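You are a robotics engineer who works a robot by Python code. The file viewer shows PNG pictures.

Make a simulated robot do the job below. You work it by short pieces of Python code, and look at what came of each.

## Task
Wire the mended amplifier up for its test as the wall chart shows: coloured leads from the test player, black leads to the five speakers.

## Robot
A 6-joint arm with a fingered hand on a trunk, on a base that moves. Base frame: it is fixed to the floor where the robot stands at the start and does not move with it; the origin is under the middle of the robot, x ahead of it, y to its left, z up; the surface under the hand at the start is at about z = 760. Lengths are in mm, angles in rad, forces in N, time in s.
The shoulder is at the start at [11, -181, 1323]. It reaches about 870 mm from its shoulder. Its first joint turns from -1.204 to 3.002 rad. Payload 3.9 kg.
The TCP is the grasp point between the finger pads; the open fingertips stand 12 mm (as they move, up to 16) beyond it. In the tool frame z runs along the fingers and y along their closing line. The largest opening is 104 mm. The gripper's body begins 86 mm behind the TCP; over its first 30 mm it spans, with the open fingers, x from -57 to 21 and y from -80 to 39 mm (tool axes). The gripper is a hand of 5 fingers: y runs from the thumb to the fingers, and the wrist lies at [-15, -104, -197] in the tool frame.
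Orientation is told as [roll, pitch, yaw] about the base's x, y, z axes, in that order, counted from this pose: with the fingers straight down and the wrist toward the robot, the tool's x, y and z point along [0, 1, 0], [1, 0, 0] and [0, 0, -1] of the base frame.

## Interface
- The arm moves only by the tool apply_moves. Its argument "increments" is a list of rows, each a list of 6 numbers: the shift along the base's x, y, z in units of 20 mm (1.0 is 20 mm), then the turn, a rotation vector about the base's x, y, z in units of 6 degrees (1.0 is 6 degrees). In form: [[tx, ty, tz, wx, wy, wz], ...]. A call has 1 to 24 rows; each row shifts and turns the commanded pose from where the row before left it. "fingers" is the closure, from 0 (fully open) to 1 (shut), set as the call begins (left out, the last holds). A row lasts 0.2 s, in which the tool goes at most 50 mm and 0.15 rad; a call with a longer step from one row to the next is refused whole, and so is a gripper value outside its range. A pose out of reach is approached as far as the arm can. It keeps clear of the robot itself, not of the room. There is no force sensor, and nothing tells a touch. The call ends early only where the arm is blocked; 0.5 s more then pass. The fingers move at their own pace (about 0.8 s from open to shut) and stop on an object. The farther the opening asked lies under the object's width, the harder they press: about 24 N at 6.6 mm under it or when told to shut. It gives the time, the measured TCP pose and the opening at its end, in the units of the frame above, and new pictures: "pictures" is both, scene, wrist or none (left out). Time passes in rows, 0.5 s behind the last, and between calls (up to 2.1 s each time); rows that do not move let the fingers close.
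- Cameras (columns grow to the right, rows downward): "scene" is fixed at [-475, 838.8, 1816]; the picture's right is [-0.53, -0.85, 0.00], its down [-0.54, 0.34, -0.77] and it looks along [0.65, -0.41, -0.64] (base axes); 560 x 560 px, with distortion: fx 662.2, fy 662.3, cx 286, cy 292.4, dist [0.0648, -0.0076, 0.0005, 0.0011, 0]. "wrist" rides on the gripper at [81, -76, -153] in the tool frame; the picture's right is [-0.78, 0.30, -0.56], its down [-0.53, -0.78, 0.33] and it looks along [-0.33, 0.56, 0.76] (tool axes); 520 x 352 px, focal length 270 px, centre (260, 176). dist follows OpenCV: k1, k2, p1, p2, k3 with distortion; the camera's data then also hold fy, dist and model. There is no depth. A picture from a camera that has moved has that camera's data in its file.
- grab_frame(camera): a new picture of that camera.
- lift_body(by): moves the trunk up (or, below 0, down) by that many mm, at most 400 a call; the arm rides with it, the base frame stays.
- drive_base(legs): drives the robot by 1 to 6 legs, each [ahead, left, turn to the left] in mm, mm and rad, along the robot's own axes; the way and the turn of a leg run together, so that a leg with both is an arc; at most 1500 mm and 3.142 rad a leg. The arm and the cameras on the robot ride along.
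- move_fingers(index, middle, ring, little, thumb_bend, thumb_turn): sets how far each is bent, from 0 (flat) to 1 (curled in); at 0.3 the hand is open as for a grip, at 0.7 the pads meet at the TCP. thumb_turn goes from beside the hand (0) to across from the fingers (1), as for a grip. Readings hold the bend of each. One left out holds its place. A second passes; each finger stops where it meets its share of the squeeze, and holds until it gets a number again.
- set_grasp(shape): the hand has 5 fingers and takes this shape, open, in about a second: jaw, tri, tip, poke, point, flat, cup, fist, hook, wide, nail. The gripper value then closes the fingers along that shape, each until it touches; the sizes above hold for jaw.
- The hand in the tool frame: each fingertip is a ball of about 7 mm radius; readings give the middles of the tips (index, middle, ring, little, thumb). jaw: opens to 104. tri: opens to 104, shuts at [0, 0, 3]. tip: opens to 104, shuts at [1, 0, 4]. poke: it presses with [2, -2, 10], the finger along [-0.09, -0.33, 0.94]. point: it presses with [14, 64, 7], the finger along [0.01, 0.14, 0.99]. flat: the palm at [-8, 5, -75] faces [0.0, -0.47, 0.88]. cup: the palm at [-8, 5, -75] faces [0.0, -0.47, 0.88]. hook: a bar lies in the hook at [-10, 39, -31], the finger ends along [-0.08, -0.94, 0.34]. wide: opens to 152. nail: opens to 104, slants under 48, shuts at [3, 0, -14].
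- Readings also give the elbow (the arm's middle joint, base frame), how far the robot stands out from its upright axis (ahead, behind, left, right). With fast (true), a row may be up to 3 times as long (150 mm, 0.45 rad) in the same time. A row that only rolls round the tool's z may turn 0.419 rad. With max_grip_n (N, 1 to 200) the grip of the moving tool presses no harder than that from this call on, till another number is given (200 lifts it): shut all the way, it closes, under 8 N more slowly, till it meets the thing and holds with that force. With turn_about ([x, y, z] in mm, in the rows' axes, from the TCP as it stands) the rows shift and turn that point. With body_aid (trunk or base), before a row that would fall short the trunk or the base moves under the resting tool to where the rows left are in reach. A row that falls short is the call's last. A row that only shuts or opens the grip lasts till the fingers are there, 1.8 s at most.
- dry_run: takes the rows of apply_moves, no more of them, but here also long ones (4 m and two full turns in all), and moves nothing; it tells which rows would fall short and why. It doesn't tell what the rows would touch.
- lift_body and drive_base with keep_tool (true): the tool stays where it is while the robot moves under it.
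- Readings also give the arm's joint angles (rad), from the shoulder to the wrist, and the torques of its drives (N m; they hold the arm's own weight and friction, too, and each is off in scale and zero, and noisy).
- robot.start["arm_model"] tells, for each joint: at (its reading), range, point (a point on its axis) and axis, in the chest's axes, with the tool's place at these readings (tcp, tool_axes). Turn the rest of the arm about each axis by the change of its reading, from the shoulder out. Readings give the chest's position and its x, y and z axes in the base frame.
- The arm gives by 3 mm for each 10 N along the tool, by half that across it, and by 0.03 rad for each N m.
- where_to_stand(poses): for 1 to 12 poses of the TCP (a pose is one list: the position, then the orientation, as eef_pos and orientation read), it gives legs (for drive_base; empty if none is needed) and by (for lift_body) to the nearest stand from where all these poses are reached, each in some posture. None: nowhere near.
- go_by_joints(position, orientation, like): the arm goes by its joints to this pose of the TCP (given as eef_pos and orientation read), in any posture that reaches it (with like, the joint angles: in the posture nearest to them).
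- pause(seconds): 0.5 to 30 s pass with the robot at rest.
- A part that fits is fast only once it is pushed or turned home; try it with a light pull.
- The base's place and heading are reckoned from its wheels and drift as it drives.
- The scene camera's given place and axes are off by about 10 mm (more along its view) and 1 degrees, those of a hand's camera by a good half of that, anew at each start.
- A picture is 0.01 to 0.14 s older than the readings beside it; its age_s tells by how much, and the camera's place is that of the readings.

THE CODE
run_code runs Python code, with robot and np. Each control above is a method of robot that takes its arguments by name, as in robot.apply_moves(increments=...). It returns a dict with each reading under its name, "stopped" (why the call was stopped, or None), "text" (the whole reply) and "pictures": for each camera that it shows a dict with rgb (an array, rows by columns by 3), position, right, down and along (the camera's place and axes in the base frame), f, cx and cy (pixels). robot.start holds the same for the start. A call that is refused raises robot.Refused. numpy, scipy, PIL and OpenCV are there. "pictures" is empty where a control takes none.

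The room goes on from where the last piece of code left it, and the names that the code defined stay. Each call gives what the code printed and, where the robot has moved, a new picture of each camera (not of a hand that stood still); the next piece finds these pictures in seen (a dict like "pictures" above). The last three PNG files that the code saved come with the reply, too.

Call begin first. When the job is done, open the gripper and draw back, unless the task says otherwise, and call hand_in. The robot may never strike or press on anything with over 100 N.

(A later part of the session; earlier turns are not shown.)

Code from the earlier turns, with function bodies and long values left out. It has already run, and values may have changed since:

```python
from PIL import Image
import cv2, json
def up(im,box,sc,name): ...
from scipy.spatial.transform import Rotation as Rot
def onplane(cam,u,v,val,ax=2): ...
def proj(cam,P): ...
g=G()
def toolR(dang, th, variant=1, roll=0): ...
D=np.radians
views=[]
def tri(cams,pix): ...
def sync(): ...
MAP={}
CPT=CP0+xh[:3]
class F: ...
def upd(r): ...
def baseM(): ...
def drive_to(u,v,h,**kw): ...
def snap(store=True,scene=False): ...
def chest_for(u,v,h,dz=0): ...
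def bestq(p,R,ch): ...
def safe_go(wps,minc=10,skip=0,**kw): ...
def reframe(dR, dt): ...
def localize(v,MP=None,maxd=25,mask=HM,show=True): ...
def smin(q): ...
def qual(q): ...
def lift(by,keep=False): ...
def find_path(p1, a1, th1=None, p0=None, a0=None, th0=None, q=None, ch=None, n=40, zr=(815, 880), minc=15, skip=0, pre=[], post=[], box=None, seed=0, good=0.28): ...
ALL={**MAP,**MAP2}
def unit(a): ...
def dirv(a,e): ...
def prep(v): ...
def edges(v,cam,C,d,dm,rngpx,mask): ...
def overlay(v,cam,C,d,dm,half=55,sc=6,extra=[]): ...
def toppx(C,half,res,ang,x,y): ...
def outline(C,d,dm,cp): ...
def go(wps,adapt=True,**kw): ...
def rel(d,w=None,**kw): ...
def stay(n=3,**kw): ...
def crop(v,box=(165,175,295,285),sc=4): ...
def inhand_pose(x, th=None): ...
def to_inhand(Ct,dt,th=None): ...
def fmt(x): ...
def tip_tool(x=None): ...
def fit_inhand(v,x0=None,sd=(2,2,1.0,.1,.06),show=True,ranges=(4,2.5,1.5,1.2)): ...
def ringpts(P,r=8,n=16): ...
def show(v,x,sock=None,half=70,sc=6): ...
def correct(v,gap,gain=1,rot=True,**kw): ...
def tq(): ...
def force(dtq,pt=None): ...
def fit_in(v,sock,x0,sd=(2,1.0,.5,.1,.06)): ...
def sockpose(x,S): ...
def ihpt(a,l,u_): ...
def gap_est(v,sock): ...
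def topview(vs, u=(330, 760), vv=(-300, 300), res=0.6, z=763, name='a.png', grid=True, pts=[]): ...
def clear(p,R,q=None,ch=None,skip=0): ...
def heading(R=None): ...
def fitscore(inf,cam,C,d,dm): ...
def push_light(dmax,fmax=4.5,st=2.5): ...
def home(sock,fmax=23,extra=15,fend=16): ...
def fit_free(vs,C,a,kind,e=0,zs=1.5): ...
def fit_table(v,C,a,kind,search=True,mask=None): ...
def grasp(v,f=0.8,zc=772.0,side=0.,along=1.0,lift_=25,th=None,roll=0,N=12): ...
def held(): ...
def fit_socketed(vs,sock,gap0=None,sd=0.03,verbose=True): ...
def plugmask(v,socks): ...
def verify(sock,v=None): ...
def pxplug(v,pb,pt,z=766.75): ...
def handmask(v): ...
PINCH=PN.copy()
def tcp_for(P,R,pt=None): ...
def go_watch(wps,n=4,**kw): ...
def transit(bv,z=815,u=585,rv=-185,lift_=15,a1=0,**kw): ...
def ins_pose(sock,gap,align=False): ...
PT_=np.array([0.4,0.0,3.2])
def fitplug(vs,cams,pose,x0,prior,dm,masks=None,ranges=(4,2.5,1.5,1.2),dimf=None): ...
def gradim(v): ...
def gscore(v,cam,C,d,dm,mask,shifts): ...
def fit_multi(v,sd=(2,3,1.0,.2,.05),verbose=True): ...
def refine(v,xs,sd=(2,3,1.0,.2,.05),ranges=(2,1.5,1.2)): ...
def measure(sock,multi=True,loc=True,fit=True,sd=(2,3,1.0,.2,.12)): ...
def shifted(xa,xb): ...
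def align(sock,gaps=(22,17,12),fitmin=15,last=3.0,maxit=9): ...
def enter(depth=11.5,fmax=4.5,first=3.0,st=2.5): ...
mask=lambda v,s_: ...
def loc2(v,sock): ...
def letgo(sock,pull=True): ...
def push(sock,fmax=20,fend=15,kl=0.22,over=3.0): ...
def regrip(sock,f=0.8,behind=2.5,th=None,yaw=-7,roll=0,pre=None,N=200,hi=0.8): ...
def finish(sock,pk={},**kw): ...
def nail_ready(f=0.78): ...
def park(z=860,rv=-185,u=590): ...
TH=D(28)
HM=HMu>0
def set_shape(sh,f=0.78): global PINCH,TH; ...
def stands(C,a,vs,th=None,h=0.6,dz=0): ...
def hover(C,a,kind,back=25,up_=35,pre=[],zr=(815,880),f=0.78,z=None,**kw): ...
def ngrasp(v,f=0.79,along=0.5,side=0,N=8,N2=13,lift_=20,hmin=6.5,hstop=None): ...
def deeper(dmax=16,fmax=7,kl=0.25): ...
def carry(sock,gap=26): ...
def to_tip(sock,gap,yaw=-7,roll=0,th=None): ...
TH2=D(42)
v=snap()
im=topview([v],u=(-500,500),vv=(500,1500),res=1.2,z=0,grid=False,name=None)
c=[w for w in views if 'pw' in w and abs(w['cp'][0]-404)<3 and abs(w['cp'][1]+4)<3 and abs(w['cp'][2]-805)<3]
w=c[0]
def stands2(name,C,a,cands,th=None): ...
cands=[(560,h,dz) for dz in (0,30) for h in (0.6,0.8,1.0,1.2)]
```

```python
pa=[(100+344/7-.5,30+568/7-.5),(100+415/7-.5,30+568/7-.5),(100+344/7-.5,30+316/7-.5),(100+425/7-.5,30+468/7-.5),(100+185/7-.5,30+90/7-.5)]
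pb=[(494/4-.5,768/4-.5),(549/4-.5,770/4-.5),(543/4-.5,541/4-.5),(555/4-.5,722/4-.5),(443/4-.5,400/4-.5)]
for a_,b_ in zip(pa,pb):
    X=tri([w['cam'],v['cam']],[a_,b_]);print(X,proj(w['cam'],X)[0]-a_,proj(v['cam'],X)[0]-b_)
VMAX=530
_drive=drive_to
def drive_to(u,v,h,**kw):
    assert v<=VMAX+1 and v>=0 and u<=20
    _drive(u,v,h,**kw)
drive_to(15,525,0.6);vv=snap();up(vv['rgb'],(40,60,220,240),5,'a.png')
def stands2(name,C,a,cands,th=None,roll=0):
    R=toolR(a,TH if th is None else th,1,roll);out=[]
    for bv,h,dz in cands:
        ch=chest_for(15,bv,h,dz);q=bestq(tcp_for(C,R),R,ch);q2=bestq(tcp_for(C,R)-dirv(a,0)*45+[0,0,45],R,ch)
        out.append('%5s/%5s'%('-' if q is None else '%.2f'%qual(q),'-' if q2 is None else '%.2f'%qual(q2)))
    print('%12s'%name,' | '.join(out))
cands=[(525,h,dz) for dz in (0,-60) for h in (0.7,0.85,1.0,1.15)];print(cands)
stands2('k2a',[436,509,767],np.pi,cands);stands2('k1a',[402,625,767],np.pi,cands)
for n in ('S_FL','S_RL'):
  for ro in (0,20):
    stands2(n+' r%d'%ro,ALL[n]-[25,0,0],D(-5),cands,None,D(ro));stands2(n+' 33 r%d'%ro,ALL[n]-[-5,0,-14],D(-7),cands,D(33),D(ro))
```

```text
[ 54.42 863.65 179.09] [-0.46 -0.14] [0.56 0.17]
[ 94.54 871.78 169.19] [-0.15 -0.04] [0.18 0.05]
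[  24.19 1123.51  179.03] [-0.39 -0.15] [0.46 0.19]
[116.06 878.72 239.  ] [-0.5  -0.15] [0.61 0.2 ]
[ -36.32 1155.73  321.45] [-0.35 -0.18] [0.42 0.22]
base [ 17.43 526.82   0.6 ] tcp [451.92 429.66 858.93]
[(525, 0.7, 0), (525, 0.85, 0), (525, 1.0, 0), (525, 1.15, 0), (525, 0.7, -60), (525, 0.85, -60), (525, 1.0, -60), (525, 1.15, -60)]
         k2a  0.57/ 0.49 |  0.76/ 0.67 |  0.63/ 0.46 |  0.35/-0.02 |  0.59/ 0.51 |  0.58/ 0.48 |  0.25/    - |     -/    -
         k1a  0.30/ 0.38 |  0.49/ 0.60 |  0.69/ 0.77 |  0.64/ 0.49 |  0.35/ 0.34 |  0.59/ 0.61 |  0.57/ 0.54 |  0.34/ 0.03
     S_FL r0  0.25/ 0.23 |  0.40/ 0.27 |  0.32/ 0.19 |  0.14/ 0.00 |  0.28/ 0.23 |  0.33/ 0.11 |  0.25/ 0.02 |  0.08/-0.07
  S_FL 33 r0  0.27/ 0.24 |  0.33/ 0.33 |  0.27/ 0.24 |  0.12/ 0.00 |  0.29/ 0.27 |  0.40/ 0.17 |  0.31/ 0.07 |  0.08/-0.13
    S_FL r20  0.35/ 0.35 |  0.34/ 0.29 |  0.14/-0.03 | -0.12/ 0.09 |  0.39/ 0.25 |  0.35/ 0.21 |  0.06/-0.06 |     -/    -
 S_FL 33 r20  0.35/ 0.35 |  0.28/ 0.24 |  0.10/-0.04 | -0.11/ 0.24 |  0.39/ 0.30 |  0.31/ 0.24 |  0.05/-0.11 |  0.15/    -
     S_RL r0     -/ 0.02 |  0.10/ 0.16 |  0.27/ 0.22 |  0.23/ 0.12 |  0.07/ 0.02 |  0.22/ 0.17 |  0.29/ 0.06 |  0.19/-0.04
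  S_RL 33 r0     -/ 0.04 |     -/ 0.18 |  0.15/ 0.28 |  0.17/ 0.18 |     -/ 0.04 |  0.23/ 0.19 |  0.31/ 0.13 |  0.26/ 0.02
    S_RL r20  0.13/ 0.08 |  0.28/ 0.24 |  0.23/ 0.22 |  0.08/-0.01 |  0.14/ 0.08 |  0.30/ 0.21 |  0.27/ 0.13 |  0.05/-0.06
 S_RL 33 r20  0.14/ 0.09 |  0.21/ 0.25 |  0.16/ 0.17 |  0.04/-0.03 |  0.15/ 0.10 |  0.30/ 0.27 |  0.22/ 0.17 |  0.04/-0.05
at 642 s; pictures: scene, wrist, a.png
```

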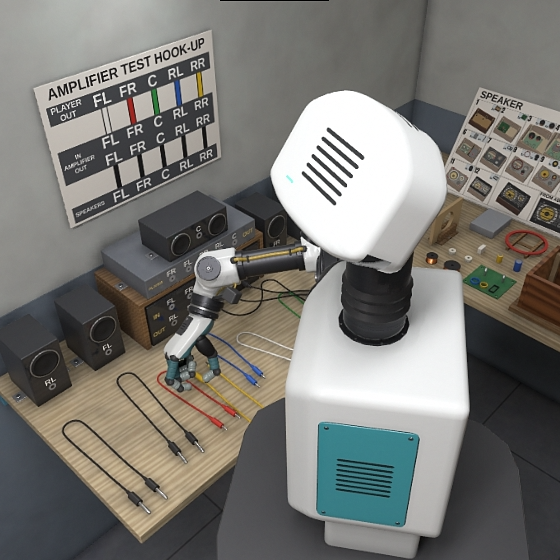

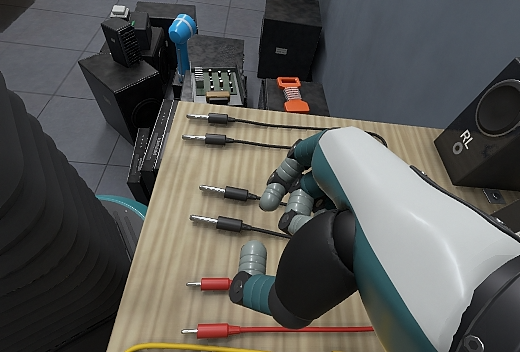

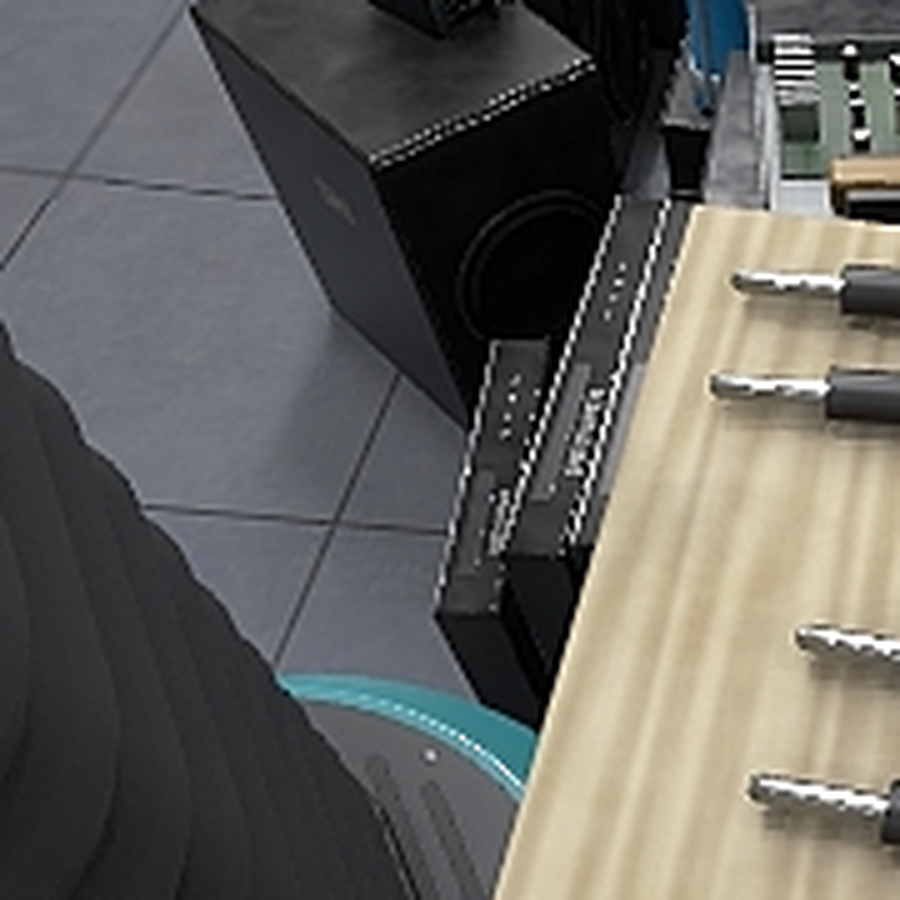

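```python
A,a=pxplug(vv,(230,223),(192,217));A2,a2=pxplug(vv,(237,193),(201,188));pxplug(vv,(219,140),(184,138));pxplug(vv,(219,120),(188,117))
g.H=0.85
safe_go([(np.array([470,380,860.]),toolR(D(150),TH))]) if False else None
upd(robot.drive_base(legs=[[0,0,float(0.85-baseM()[2])]],keep_tool=True));F.obs=[];sync();print(baseM(),g.p)
v=hover(A,a,'k')
v=ngrasp(v)
```

```text
[433.96 475.36 766.75] 174.6982949902827
[438.76 512.76 766.75] 176.1973104193633
[410.11 589.48 766.75] 183.06779057015908
[406.27 625.3  766.75] 180.57734178532655
(np.float64(13.37188636112395), np.float64(529.208920296927), np.float64(0.7181065008878726)) [452.95 430.96 859.03]
path q 0.35 (34.6, 6, 5) [array([454., 452., 836.]), array([454., 474., 813.]), array([454., 474., 788.])]
table fit [432.68 474.25] 173.4 deg score 52.1
table fit [433.08 474.32] 173.3 deg score 32.8
at [430.49 475.44 763.63] err [-0.1   0.73  4.63] [ 0.64 -0.39  0.13]
Traceback (most recent call last):
  File "code81", line 19, in ngrasp
    rel([d[0]*.8,d[1]*.8,-9],step=5);T=tq();zs=[va['p'][2]-va['cp'][2],v['p'][2]-v['cp'][2]];log=[]
    ~~~^^^^^^^^^^^^^^^^^^^^^^^^^^^^^
  File "code30", line 12, in rel
    return go([(g.cp+np.array(d,float),R)],**kw)
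  File "code30", line 4, in go
    r=_go(wps,**kw)
  File "code15", line 18, in go
    print('at',g.p,'err',e,er); g.lastcmd=Q[-1]; sync(); raise RuntimeError('off plan')
                                                         ^^^^^^^^^^^^^^^^^^^^^^^^^^^^^^
RuntimeError: off plan
at 648 s; pictures: scene, wrist, a.png
```

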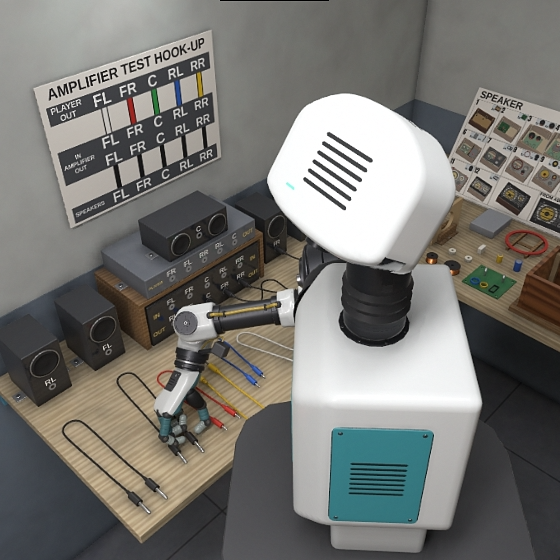

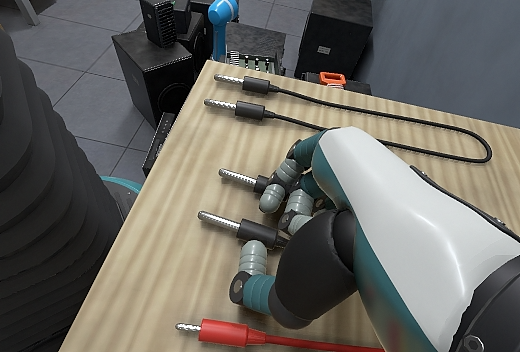

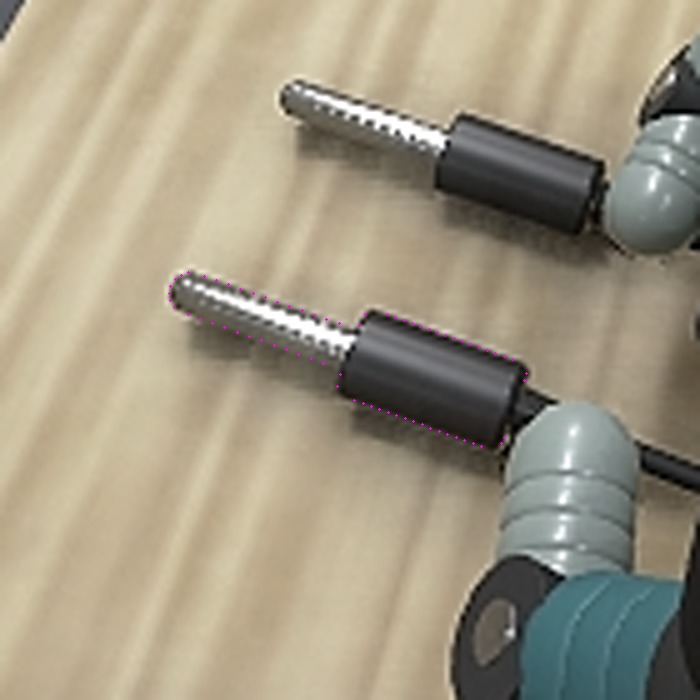

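```python
g.cp,g.cR=g.lastcmd;g.errs=[np.zeros(6)]*4
rel([0,0,55],step=10,tol=7)
def spread(v,left=0,right=0,f0=0.8,zc=774.0,along=0):
    # straddle the target with the tip shape, then push neighbours out: index side by 'left' mm, thumb side by 'right' mm
    C,a,kind=g.tgt;R=toolR(a,TH);w=Rot.from_matrix(R@g.cR.T).as_rotvec();y=R[:,1]
    d=C-dirv(a,0)*along-R@PINCH-v['p'];zt=(v['p'][2]+g.cp[2])/2
    rel([d[0],d[1],zc+17-zt],w,step=15,hold=1,fingers=f0);rel([0,0,-17],step=4,tol=4.5)
    n=max(1,int(np.ceil((left+right)/7)));f=f0
    for i in range(n):
        f-=(left+right)/n/104;rel(y*(left-right)/2/n,fingers=f,hold=1,tol=6)
    print(' spread tips',g.tips[[0,4]].ravel())
    rel([0,0,55],step=10)
C,a,_=g.tgt
set_shape('tip');v=hover(C,a,'k',zr=(810,850),f=0.8)
spread(v,left=27)
set_shape('nail');v=hover(*g.tgt,zr=(795,850))
```

```text
path q 0.65 (44.1, 14, 2) [array([445., 473., 822.]), array([460., 471., 830.]), array([460., 471., 805.])]
table fit [432.18 473.78] 173.4 deg score 53.1
 spread tips [ -0.2  30.1   4.2  -0.3 -32.5   2. ]
path q 0.64 (34.6, 6, 5) [array([445., 479., 821.]), array([453., 472., 813.]), array([453., 472., 788.])]
table fit [432.9  474.04] 173.5 deg score 51.6
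at 666 s; pictures: scene, wrist, a.png
```

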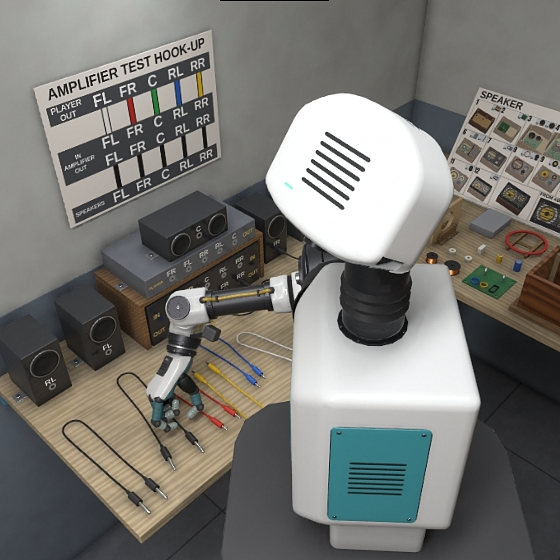

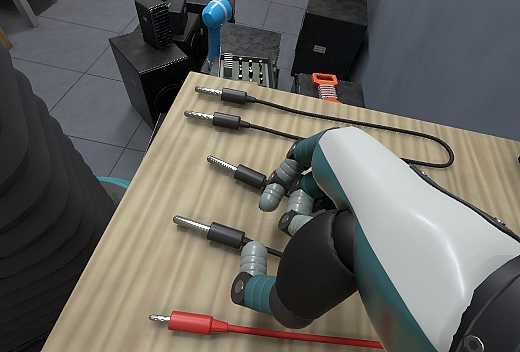

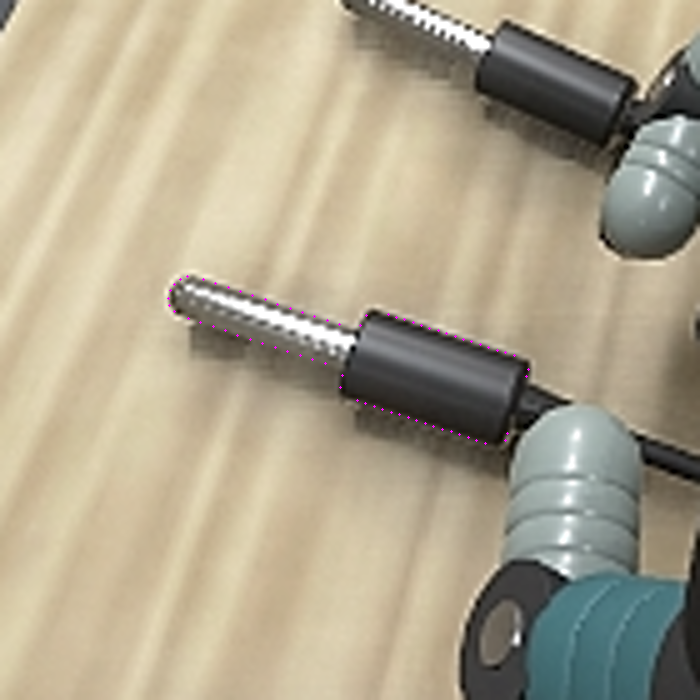

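```python
v=ngrasp(v)
transit(None,u=625,rv=452-baseM()[1],z=800)
F.obs=[];g.roll=D(12);stay(2);v=snap();g.ih=fit_multi(v,(2,3,1,.2,.12));localize(v,{'S_FL':ALL['S_FL']})
carry('S_FL');v=align('S_FL');f=enter(depth=8)
if np.linalg.norm(f)>4.5: raise RuntimeError('blocked early')
deeper()
```

```text
table fit [432.47 473.62] 173.2 deg score 29.9
 down 11.8/12.6/0.7N 10.8/11.0/0.4N 9.7/11.0/2.5N 8.8/8.9/0.8N 7.6/8.6/4.2N
 shut [  4.1  10.2 -13.3   3.  -13.5 -14.6]
 on bench C [-3.63  1.   11.92] yaw 0.0 pitch 0.1 pinch [-3.41  1.65 13.98]
 lifted [  2.9  10.1 -13.3   3.5 -14.6 -16. ]
multi score 28.8 C [-4.29  2.01 11.98] yaw 2.1 pitch -1.2
path q 0.24 (34.7, 6, 5) [array([430., 474., 788.]), array([495., 466., 795.]), array([560., 459., 796.]), array([625., 452., 800.])]
    [447. 473. 791.] 158 [  2.9  10.1 -13.3   3.5 -14.6 -16. ] 7.4
    [471. 468. 792.] 137 [  2.9  10.1 -13.3   3.5 -14.6 -16. ] 7.4
    [495. 467. 797.] 116 [  2.9  10.1 -13.3   3.5 -14.6 -16. ] 7.4
    [519. 464. 795.] 95 [  2.9  10.1 -13.3   3.5 -14.6 -16. ] 7.4
    [542. 462. 796.] 74 [  2.9  10.1 -13.3   3.5 -14.6 -16. ] 7.3
    [564. 458. 795.] 53 [  2.9  10.1 -13.3   3.5 -14.6 -16. ] 7.3
    [590. 456. 797.] 32 [  4.5  10.2 -13.2   3.5 -14.6 -16. ] 7.4
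    [614. 454. 800.] 10 [  3.6   9.7 -14.2   3.  -14.2 -13. ] 7.3
    [625. 453. 800.] -0 [  3.6   9.9 -13.2   2.7 -14.  -15. ] 7.9
multi score 24.6 C [-4.08  2.   12.  ] yaw 2.0 pitch 0.3
loc 1 rings shift [-0.45 -2.21] -0.01 deg res 0.00 view dev [-0. -0.  0.] vs cmd [-0.09  0.31  0.51] [0.1  0.09 0.01]
no rings
C [-4.29  1.86 11.89] yaw 1.9 pitch -0.0 tipz 11.9 sc 28 | rings 0 0.00 tip-sock [-27.13  -0.47  -0.15] dir 0.2 -0.5
no rings
C [-4.27  1.84 11.81] yaw 2.0 pitch 0.1 tipz 11.9 sc 28 | rings 0 0.00 tip-sock [-17.44  -0.54   0.28] dir 0.1 -0.4
C [-4.26  1.84 11.89] yaw 2.0 pitch -0.0 tipz 11.9 sc 28 | rings 1 0.00 tip-sock [-10.39  -0.57  -0.88] dir 0.2 -0.6
 last check: shift 0.0 px score 28
 depth 3.0 F [-0.74  0.38  0.45] p-cmd [-0.56 -0.64 -0.22]
 depth 5.5 F [-0.08  0.12  0.25] p-cmd [ 0.13 -0.41  0.11]
 depth 8.0 F [-0.61 -0.19 -0.06] p-cmd [ 0.1   0.18 -0.2 ]
 deeper 10.0/2.6N 12.0/2.0N 14.0/5.1N 16.0/3.4N 17.7/5.0N 18.5/4.0N lat [0.36 0.51] depth ~17.0
at 696 s; pictures: scene, wrist, c.png, a.png, b.png
```

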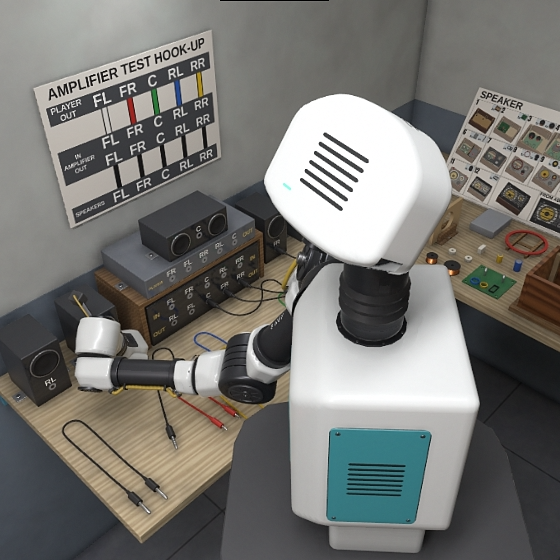

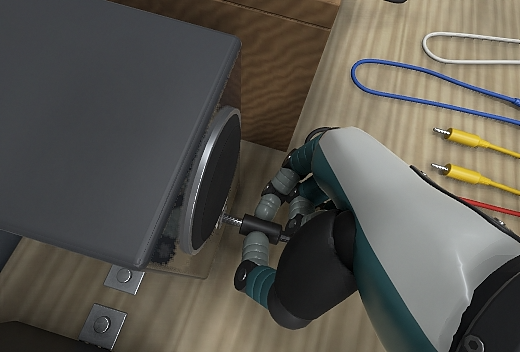

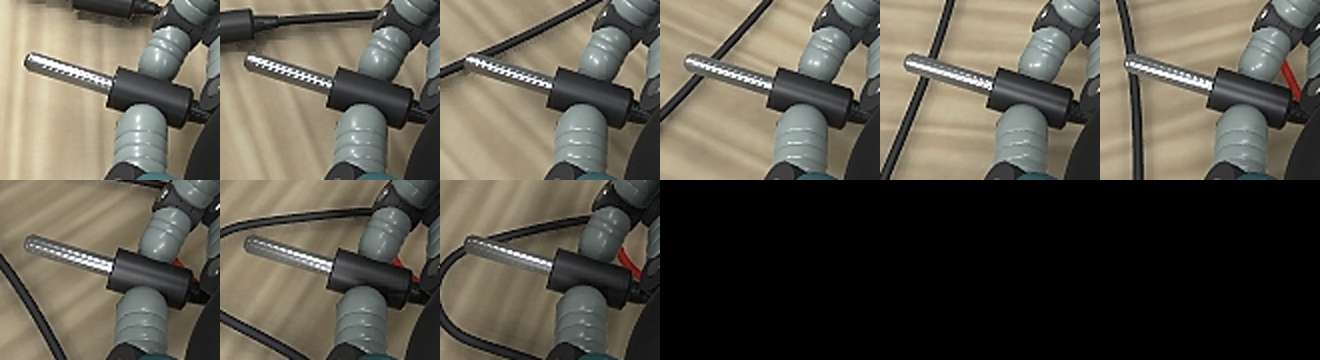

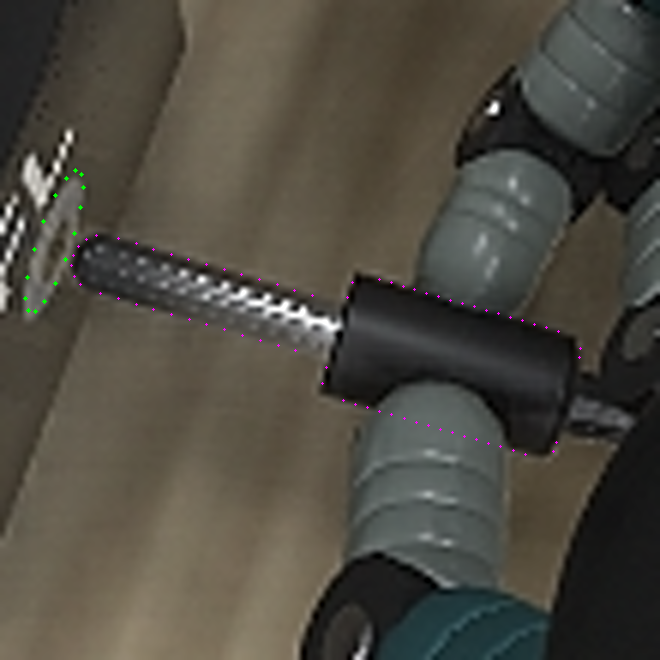

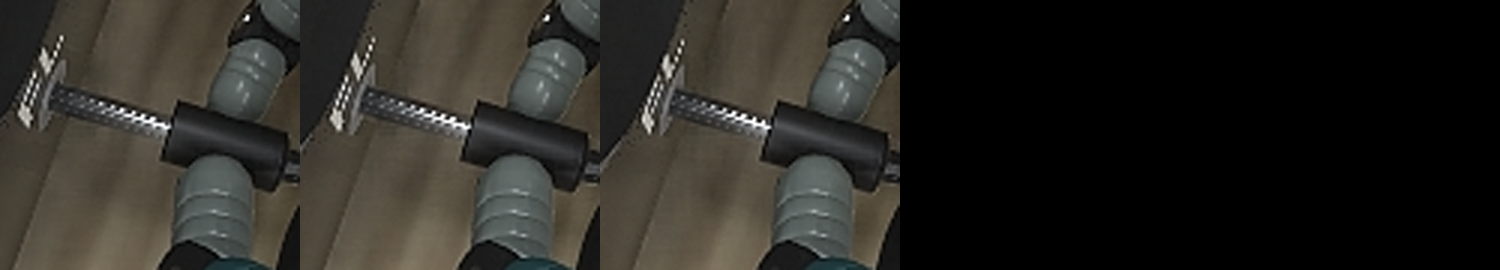

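```python
to_tip('S_FL',14.5,th=D(35));x=finish('S_FL',N=20,th=D(35))
```

```text
no rings
no rings
gap 13.3 yaw -0.3 pitch 1.9 [ 0.01  0.72 -0.31] score 73 next best 60 at 10.3
no rings
 before closing, error [-0.3  -0.48 -0.42]
 regrip sep 21.6 [  1.2  10.6   3.3   0.  -11.    2.5] [-0.01  0.6   0.43]
  push adv:moved/F 4:2.1/5N 6:2.9/9N 8:4.7/12N 10:6.0/14N 12:6.7/16N 14:10.2/13N 16:11.2/14N 18:15.0/13N 20:15.4/12N 22:15.5/16N 24:17.4/17N lat [1.47 1.95] F [-17.45   0.48   0.2 ] [ 0.6 12.9  3.5 -1.7 -9.9  1.8]
  pull [ 5.12 -2.27 -5.2 ]
no rings
gap 0.3 yaw 0.0 pitch -0.2 [0.   0.25 0.27] score 29 next best 24 at 4.7
 GAP S_FL 0.21 [-0.22 -0.18] [ 0.    0.06 -0.01]
DONE S_FL
at 726 s; pictures: scene, wrist, c.png
```

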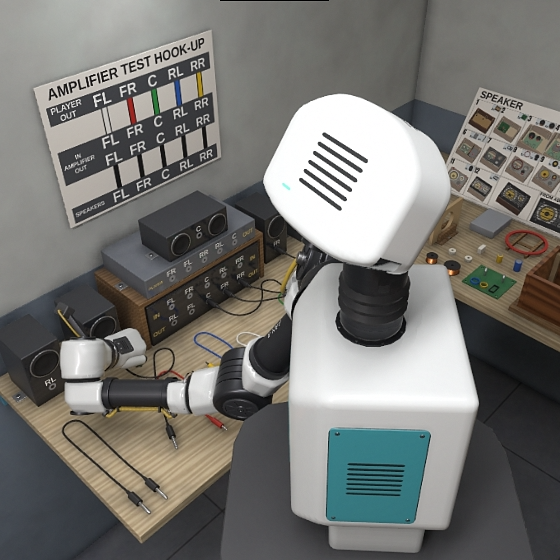

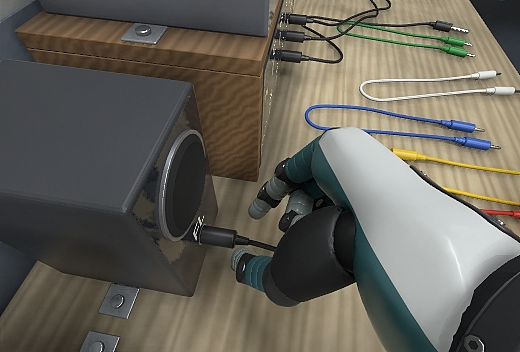

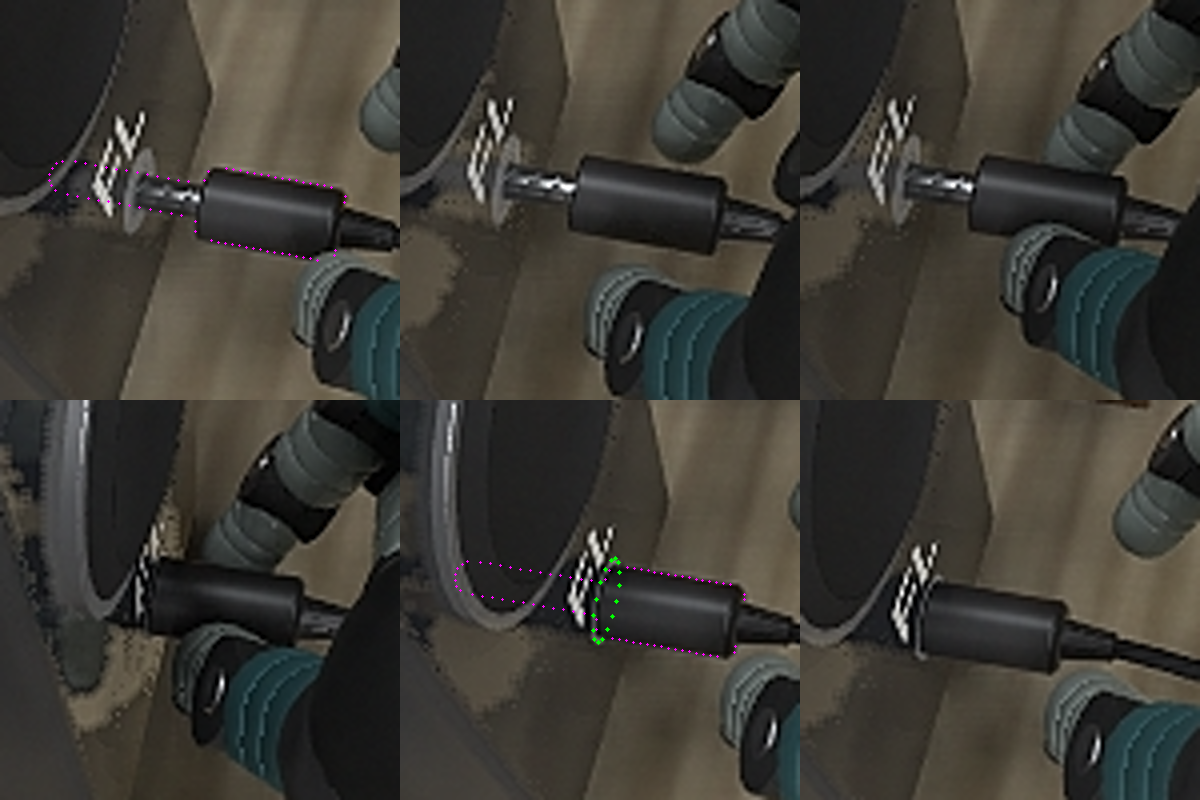

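```python
def back_out(d=(-40,0,50)): safe_go([(g.cp+np.array(d,float),g.cR)],minc=0,skip=2)
back_out();set_shape('nail')
go(find_path([500,460,850],D(150),zr=(835,880),skip=2),hold=2);v=snap()
topview([v],u=(330,720),vv=(330,680),res=0.4)
up(robot.grab_frame(camera='scene')['pictures']['scene']['rgb'],(50,300,290,520),4.5,'b.png')
```

```text
path q 0.25 (57.6, 4, 0) [array([554., 442., 862.]), array([569., 486., 857.]), array([500., 460., 850.])]
at 737 s; pictures: scene, wrist, a.png, b.png
```

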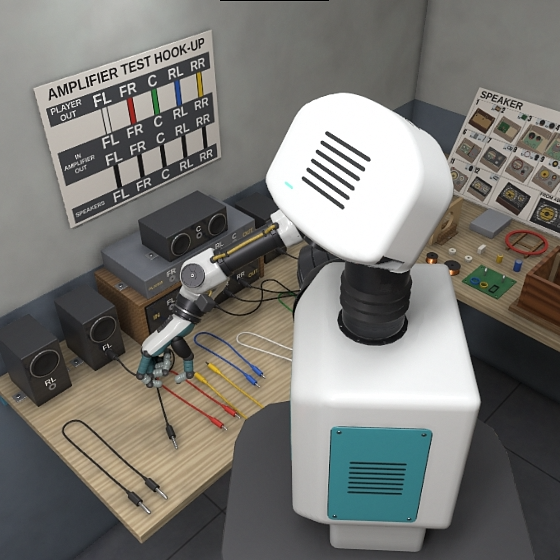

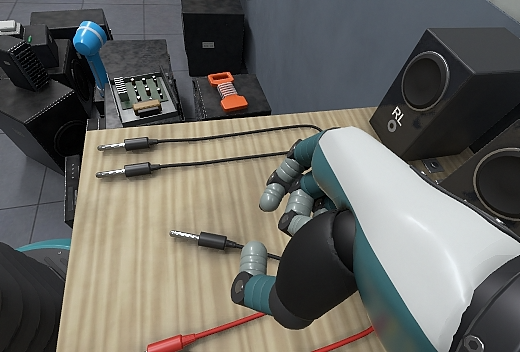

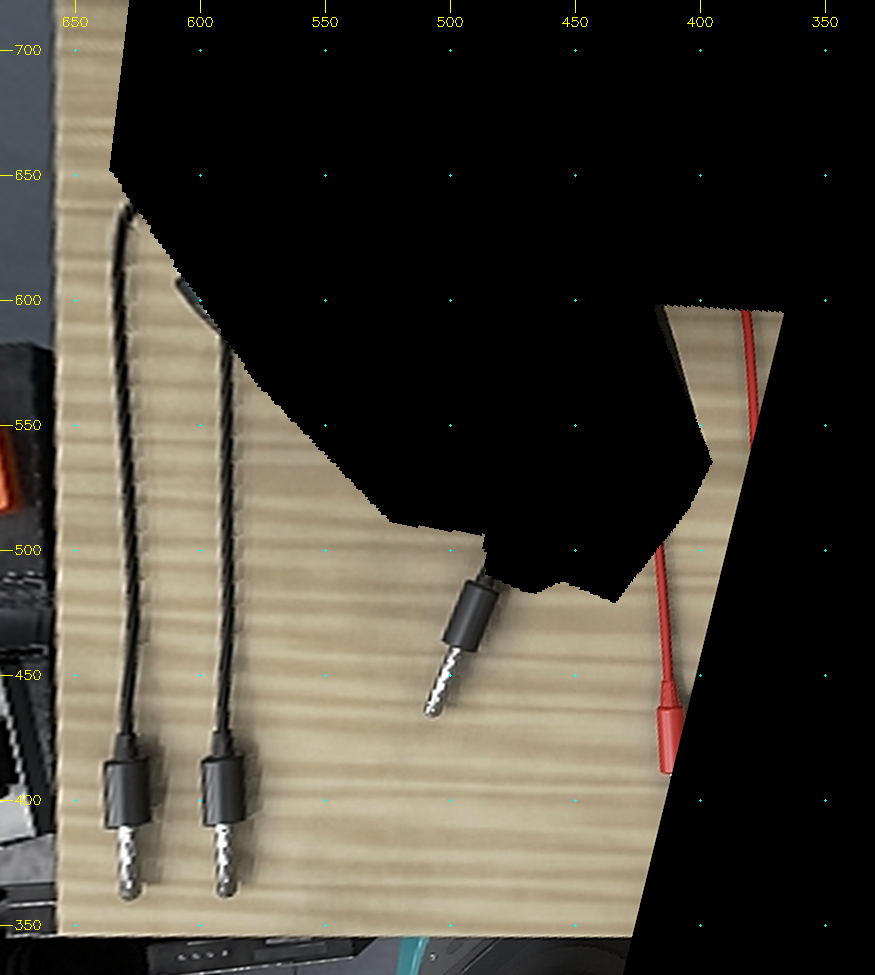

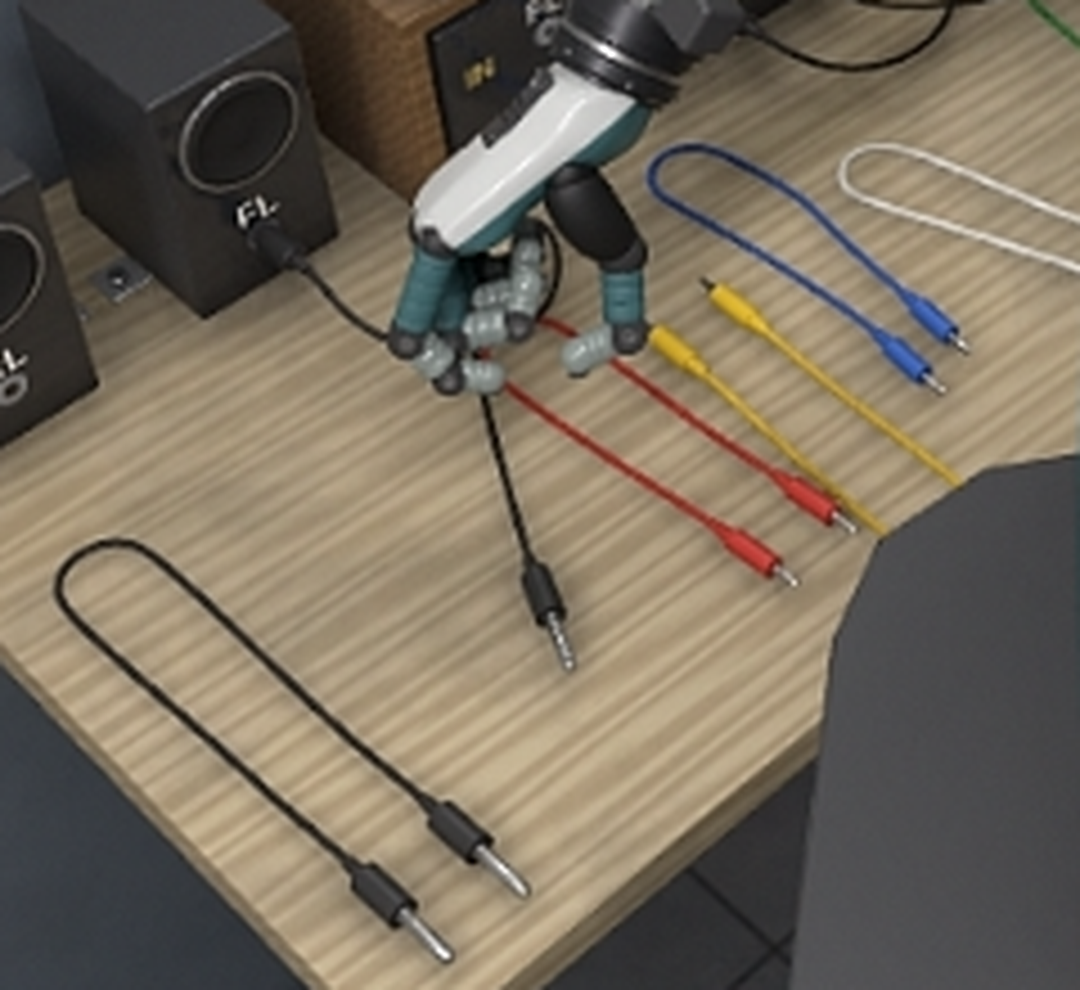

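```python
A,a=pxplug(v,(212,240),(171,232))
v=hover(A,a,'k',zr=(800,860));v=ngrasp(v)
def relocalize():
    stay(2);v=snap();M=HM|plugmask(v,g.done);localize(v,{n:P for n,P in MAP.items() if n not in g.done},mask=M);return v
def insert_black(sock,roll=0):
    g.roll=D(roll);held();v=relocalize();g.ih=fit_multi(v,(2,3,1,.2,.12))
    carry(sock);v=align(sock);f=enter(depth=8)
    if np.linalg.norm(f)>4.5: raise RuntimeError('blocked early')
    deeper()
transit(248+190)
insert_black('OUT_FL',roll=5)
```

```text
[473.48 490.74 766.75] 157.33258093708224
path q 0.55 (34.6, 6, 5) [array([496., 472., 831.]), array([493., 483., 813.]), array([493., 483., 788.])]
table fit [473.33 490.3 ] 157.6 deg score 43.0
table fit [473.55 490.29] 157.9 deg score 33.3
 down 12.1/12.8/-0.4N 11.2/10.3/0.5N 9.7/8.8/-0.5N 8.4/9.3/3.0N
 shut [  3.7  10.8 -13.9   3.7 -13.8 -15.4]
 on bench C [-2.77  1.   11.67] yaw 0.0 pitch 0.3 pinch [-3.61  1.5  14.67]
 lifted [  2.8   9.8 -12.7   3.7 -13.8 -15.4]
multi score 27.8 C [-3.2   1.48 11.88] yaw 2.1 pitch -0.9
path q 0.35 (35.8, 6, 5) [array([471., 492., 789.]), array([509., 442., 798.]), array([547., 392., 806.]), array([585., 342., 815.])]
    [483. 477. 791.] 142 [  2.8   9.8 -12.7   2.5 -14.3 -15.3] 7.3
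    [497. 456. 795.] 121 [  2.8   9.8 -12.7   2.6 -13.8 -15.4] 7.5
    [513. 437. 801.] 100 [  2.8   9.8 -12.7   2.6 -13.8 -15.4] 7.9
    [527. 417. 803.] 79 [  2.8   9.8 -12.7   2.6 -13.8 -15.4] 7.9
    [541. 397. 807.] 58 [  3.2   9.2 -13.7   2.6 -13.8 -15.4] 7.9
    [557. 378. 810.] 37 [  3.2   9.2 -13.7   2.6 -13.8 -15.4] 7.9
    [574. 356. 812.] 16 [  3.2   9.2 -13.7   2.6 -13.8 -15.4] 7.9
    [585. 342. 815.] -0 [  3.2   9.2 -13.7   2.6 -13.8 -15.4] 7.9
base [ 15.35 438.82   0.6 ] tcp [559.86 187.4  815.43]
loc 3 rings shift [0.96 0.73] 0.22 deg res 0.10 view dev [ 0.    0.   -0.76] vs cmd [ 0.24 -2.14  0.59] [ 0.01  0.   -0.01]
multi score 27.3 C [-2.85  1.36 11.95] yaw 0.5 pitch 4.2
C [-2.57  1.25 11.41] yaw 2.1 pitch 3.1 tipz 13.8 sc 29 | rings 4 0.12 tip-sock [-24.24  -0.85  -1.19] dir 1.8 -0.9
C [-2.64  1.37 11.63] yaw 2.0 pitch 3.1 tipz 13.9 sc 30 | rings 5 0.07 tip-sock [-17.33   0.15  -0.34] dir 1.7 -1.0
C [-2.65  1.45 11.75] yaw 1.8 pitch 2.9 tipz 13.9 sc 29 | rings 4 0.11 tip-sock [-12.85  -0.14  -0.49] dir 1.5 -1.3
 last check: shift 0.9 px score 26
 depth 3.0 F [ 0.11  0.01 -0.26] p-cmd [ 0.69 -1.86 -0.36]
 depth 5.5 F [-0.79 -0.11  0.38] p-cmd [ 0.12 -1.76  0.28]
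 depth 8.0 F [ 0.58 -0.53 -0.55] p-cmd [ 1.21 -2.07 -0.37]
 deeper 10.0/-0.3N 12.0/2.9N 14.0/3.6N 16.0/3.2N 17.6/3.5N lat [-0.21 -0.1 ] depth ~16.3
at 770 s; pictures: scene, wrist, c.png, a.png, b.png
```

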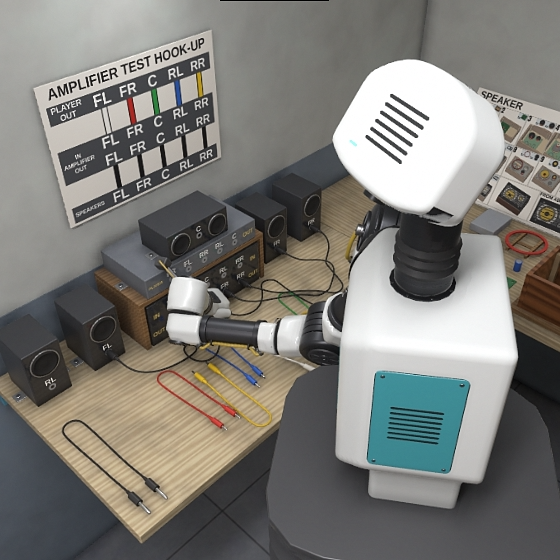

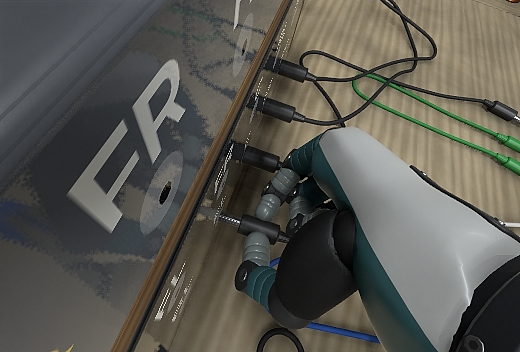

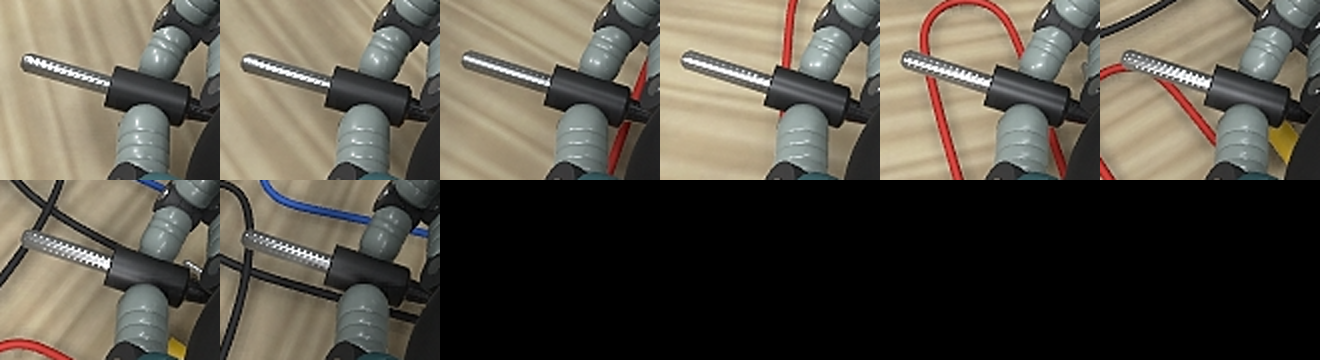

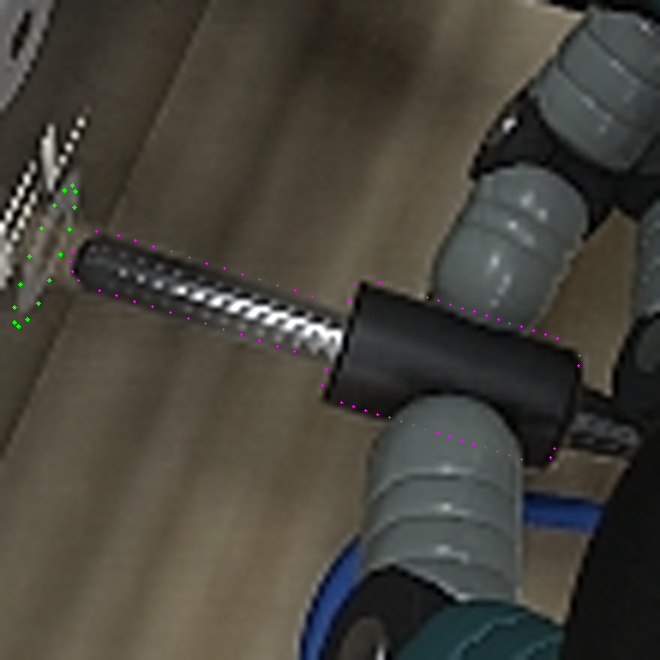

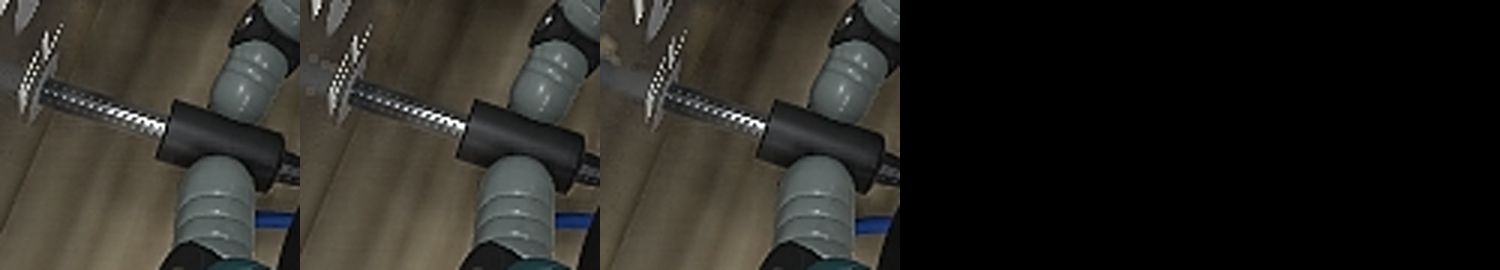

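```python
print('camera',g.p+g.R@CPT)
to_tip('OUT_FL',15);x=finish('OUT_FL',N=20)
```

```text
camera [676.37 303.21 962.56]
gap 14.4 yaw 1.0 pitch -0.2 [ 0.   -0.15 -0.03] score 75 next best 62 at 12.7
 before closing, error [ 0.85  0.37 -0.55]
 regrip sep 21.5 [  2.   10.5   4.3  -0.4 -11.    2.8] [-0.73  0.36  0.27]
  push adv:moved/F 4:0.2/5N 6:1.6/9N 8:3.7/8N 10:4.5/12N 12:5.6/13N 14:8.3/15N 16:11.4/10N 18:12.8/11N 20:15.5/12N 22:16.5/12N 24:18.3/13N 26:19.3/16N lat [2. 2.] F [-16.39   0.66   2.99] [ 0.7 12.   4.1 -3.8 -9.5  2.3]
  pull [ 2.55 -2.78 -2.77]
 rings 9 res 0.35 dev [ 0.12 -0.07 -0.28]
gap 0.1 yaw -0.0 pitch -0.1 [0.   0.11 0.28] score 28 next best 20 at 3.7
 GAP OUT_FL 0.03 [ 0.02 -0.18] [0.   0.   0.01]
DONE OUT_FL
at 801 s; pictures: scene, wrist, c.png
```

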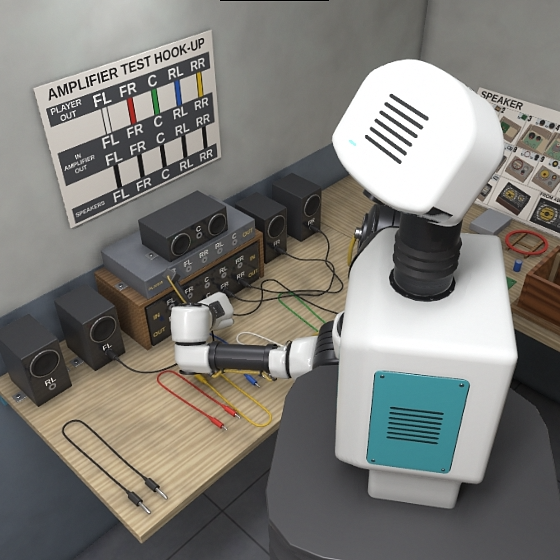

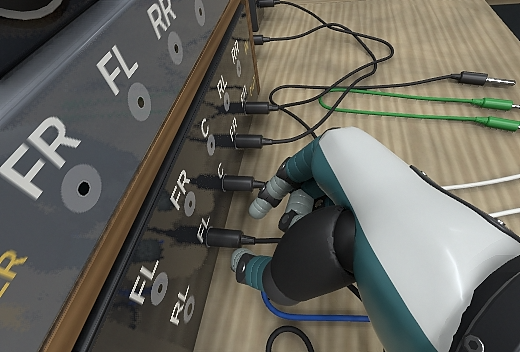

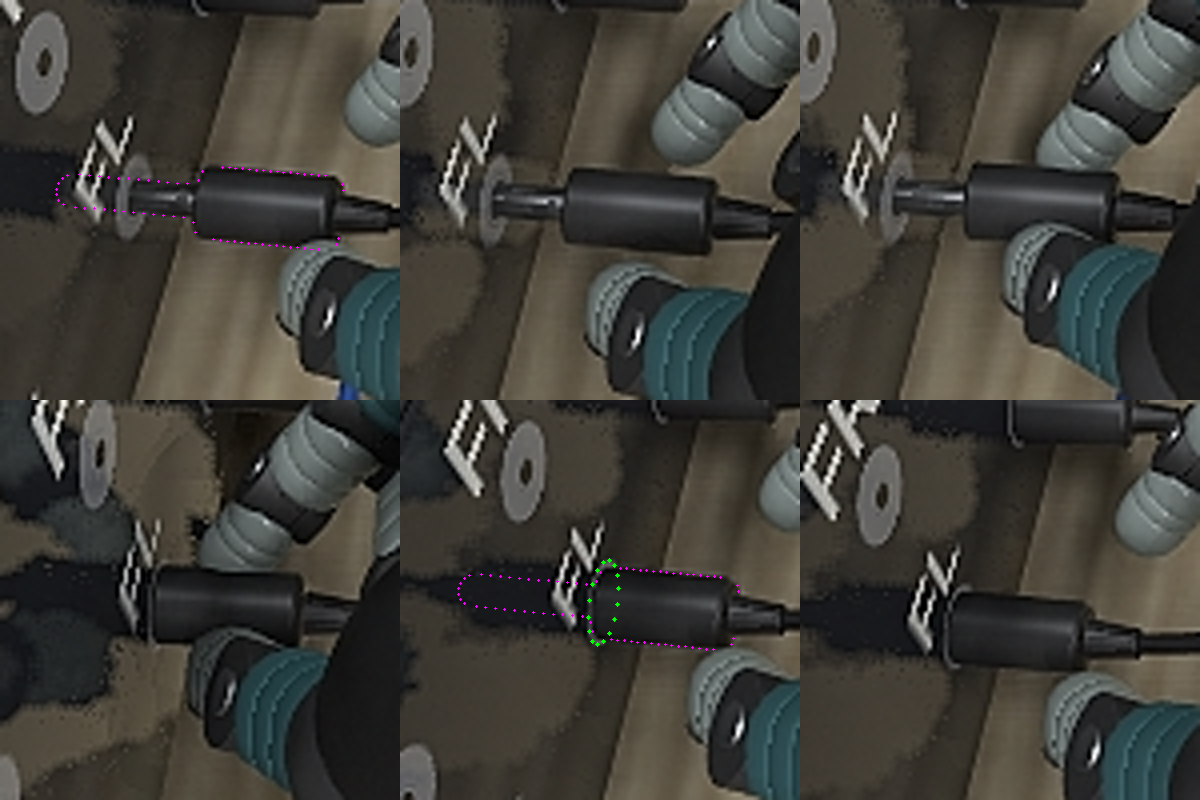

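```python
park();drive_to(15,522,0.88)
print(g.p)
v=hover([403,626],D(181),'k',zr=(820,880),f=0.8)
k1a=g.tgt
spread(v,right=29)
set_shape('nail');v=hover([404,566],D(184),'k',zr=(795,850))
```

```text
base [ 15.95 515.05   0.88] tcp [615.47 503.14 859.23]
[615.47 503.14 859.23]
path q 0.47 (48.1, 6, 5) [array([554., 544., 849.]), array([492., 586., 840.]), array([430., 627., 830.]), array([430., 627., 805.])]
table fit [402.99 625.78] 181.8 deg score 48.6
 spread tips [ -0.5  32.5   4.3  -0.3 -32.2   2.9]
path q 0.64 (34.6, 6, 5) [array([415., 589., 820.]), array([424., 568., 813.]), array([424., 568., 788.])]
table fit [407.44 564.69] 192.5 deg score 46.0
at 822 s; pictures: scene, wrist, a.png
```

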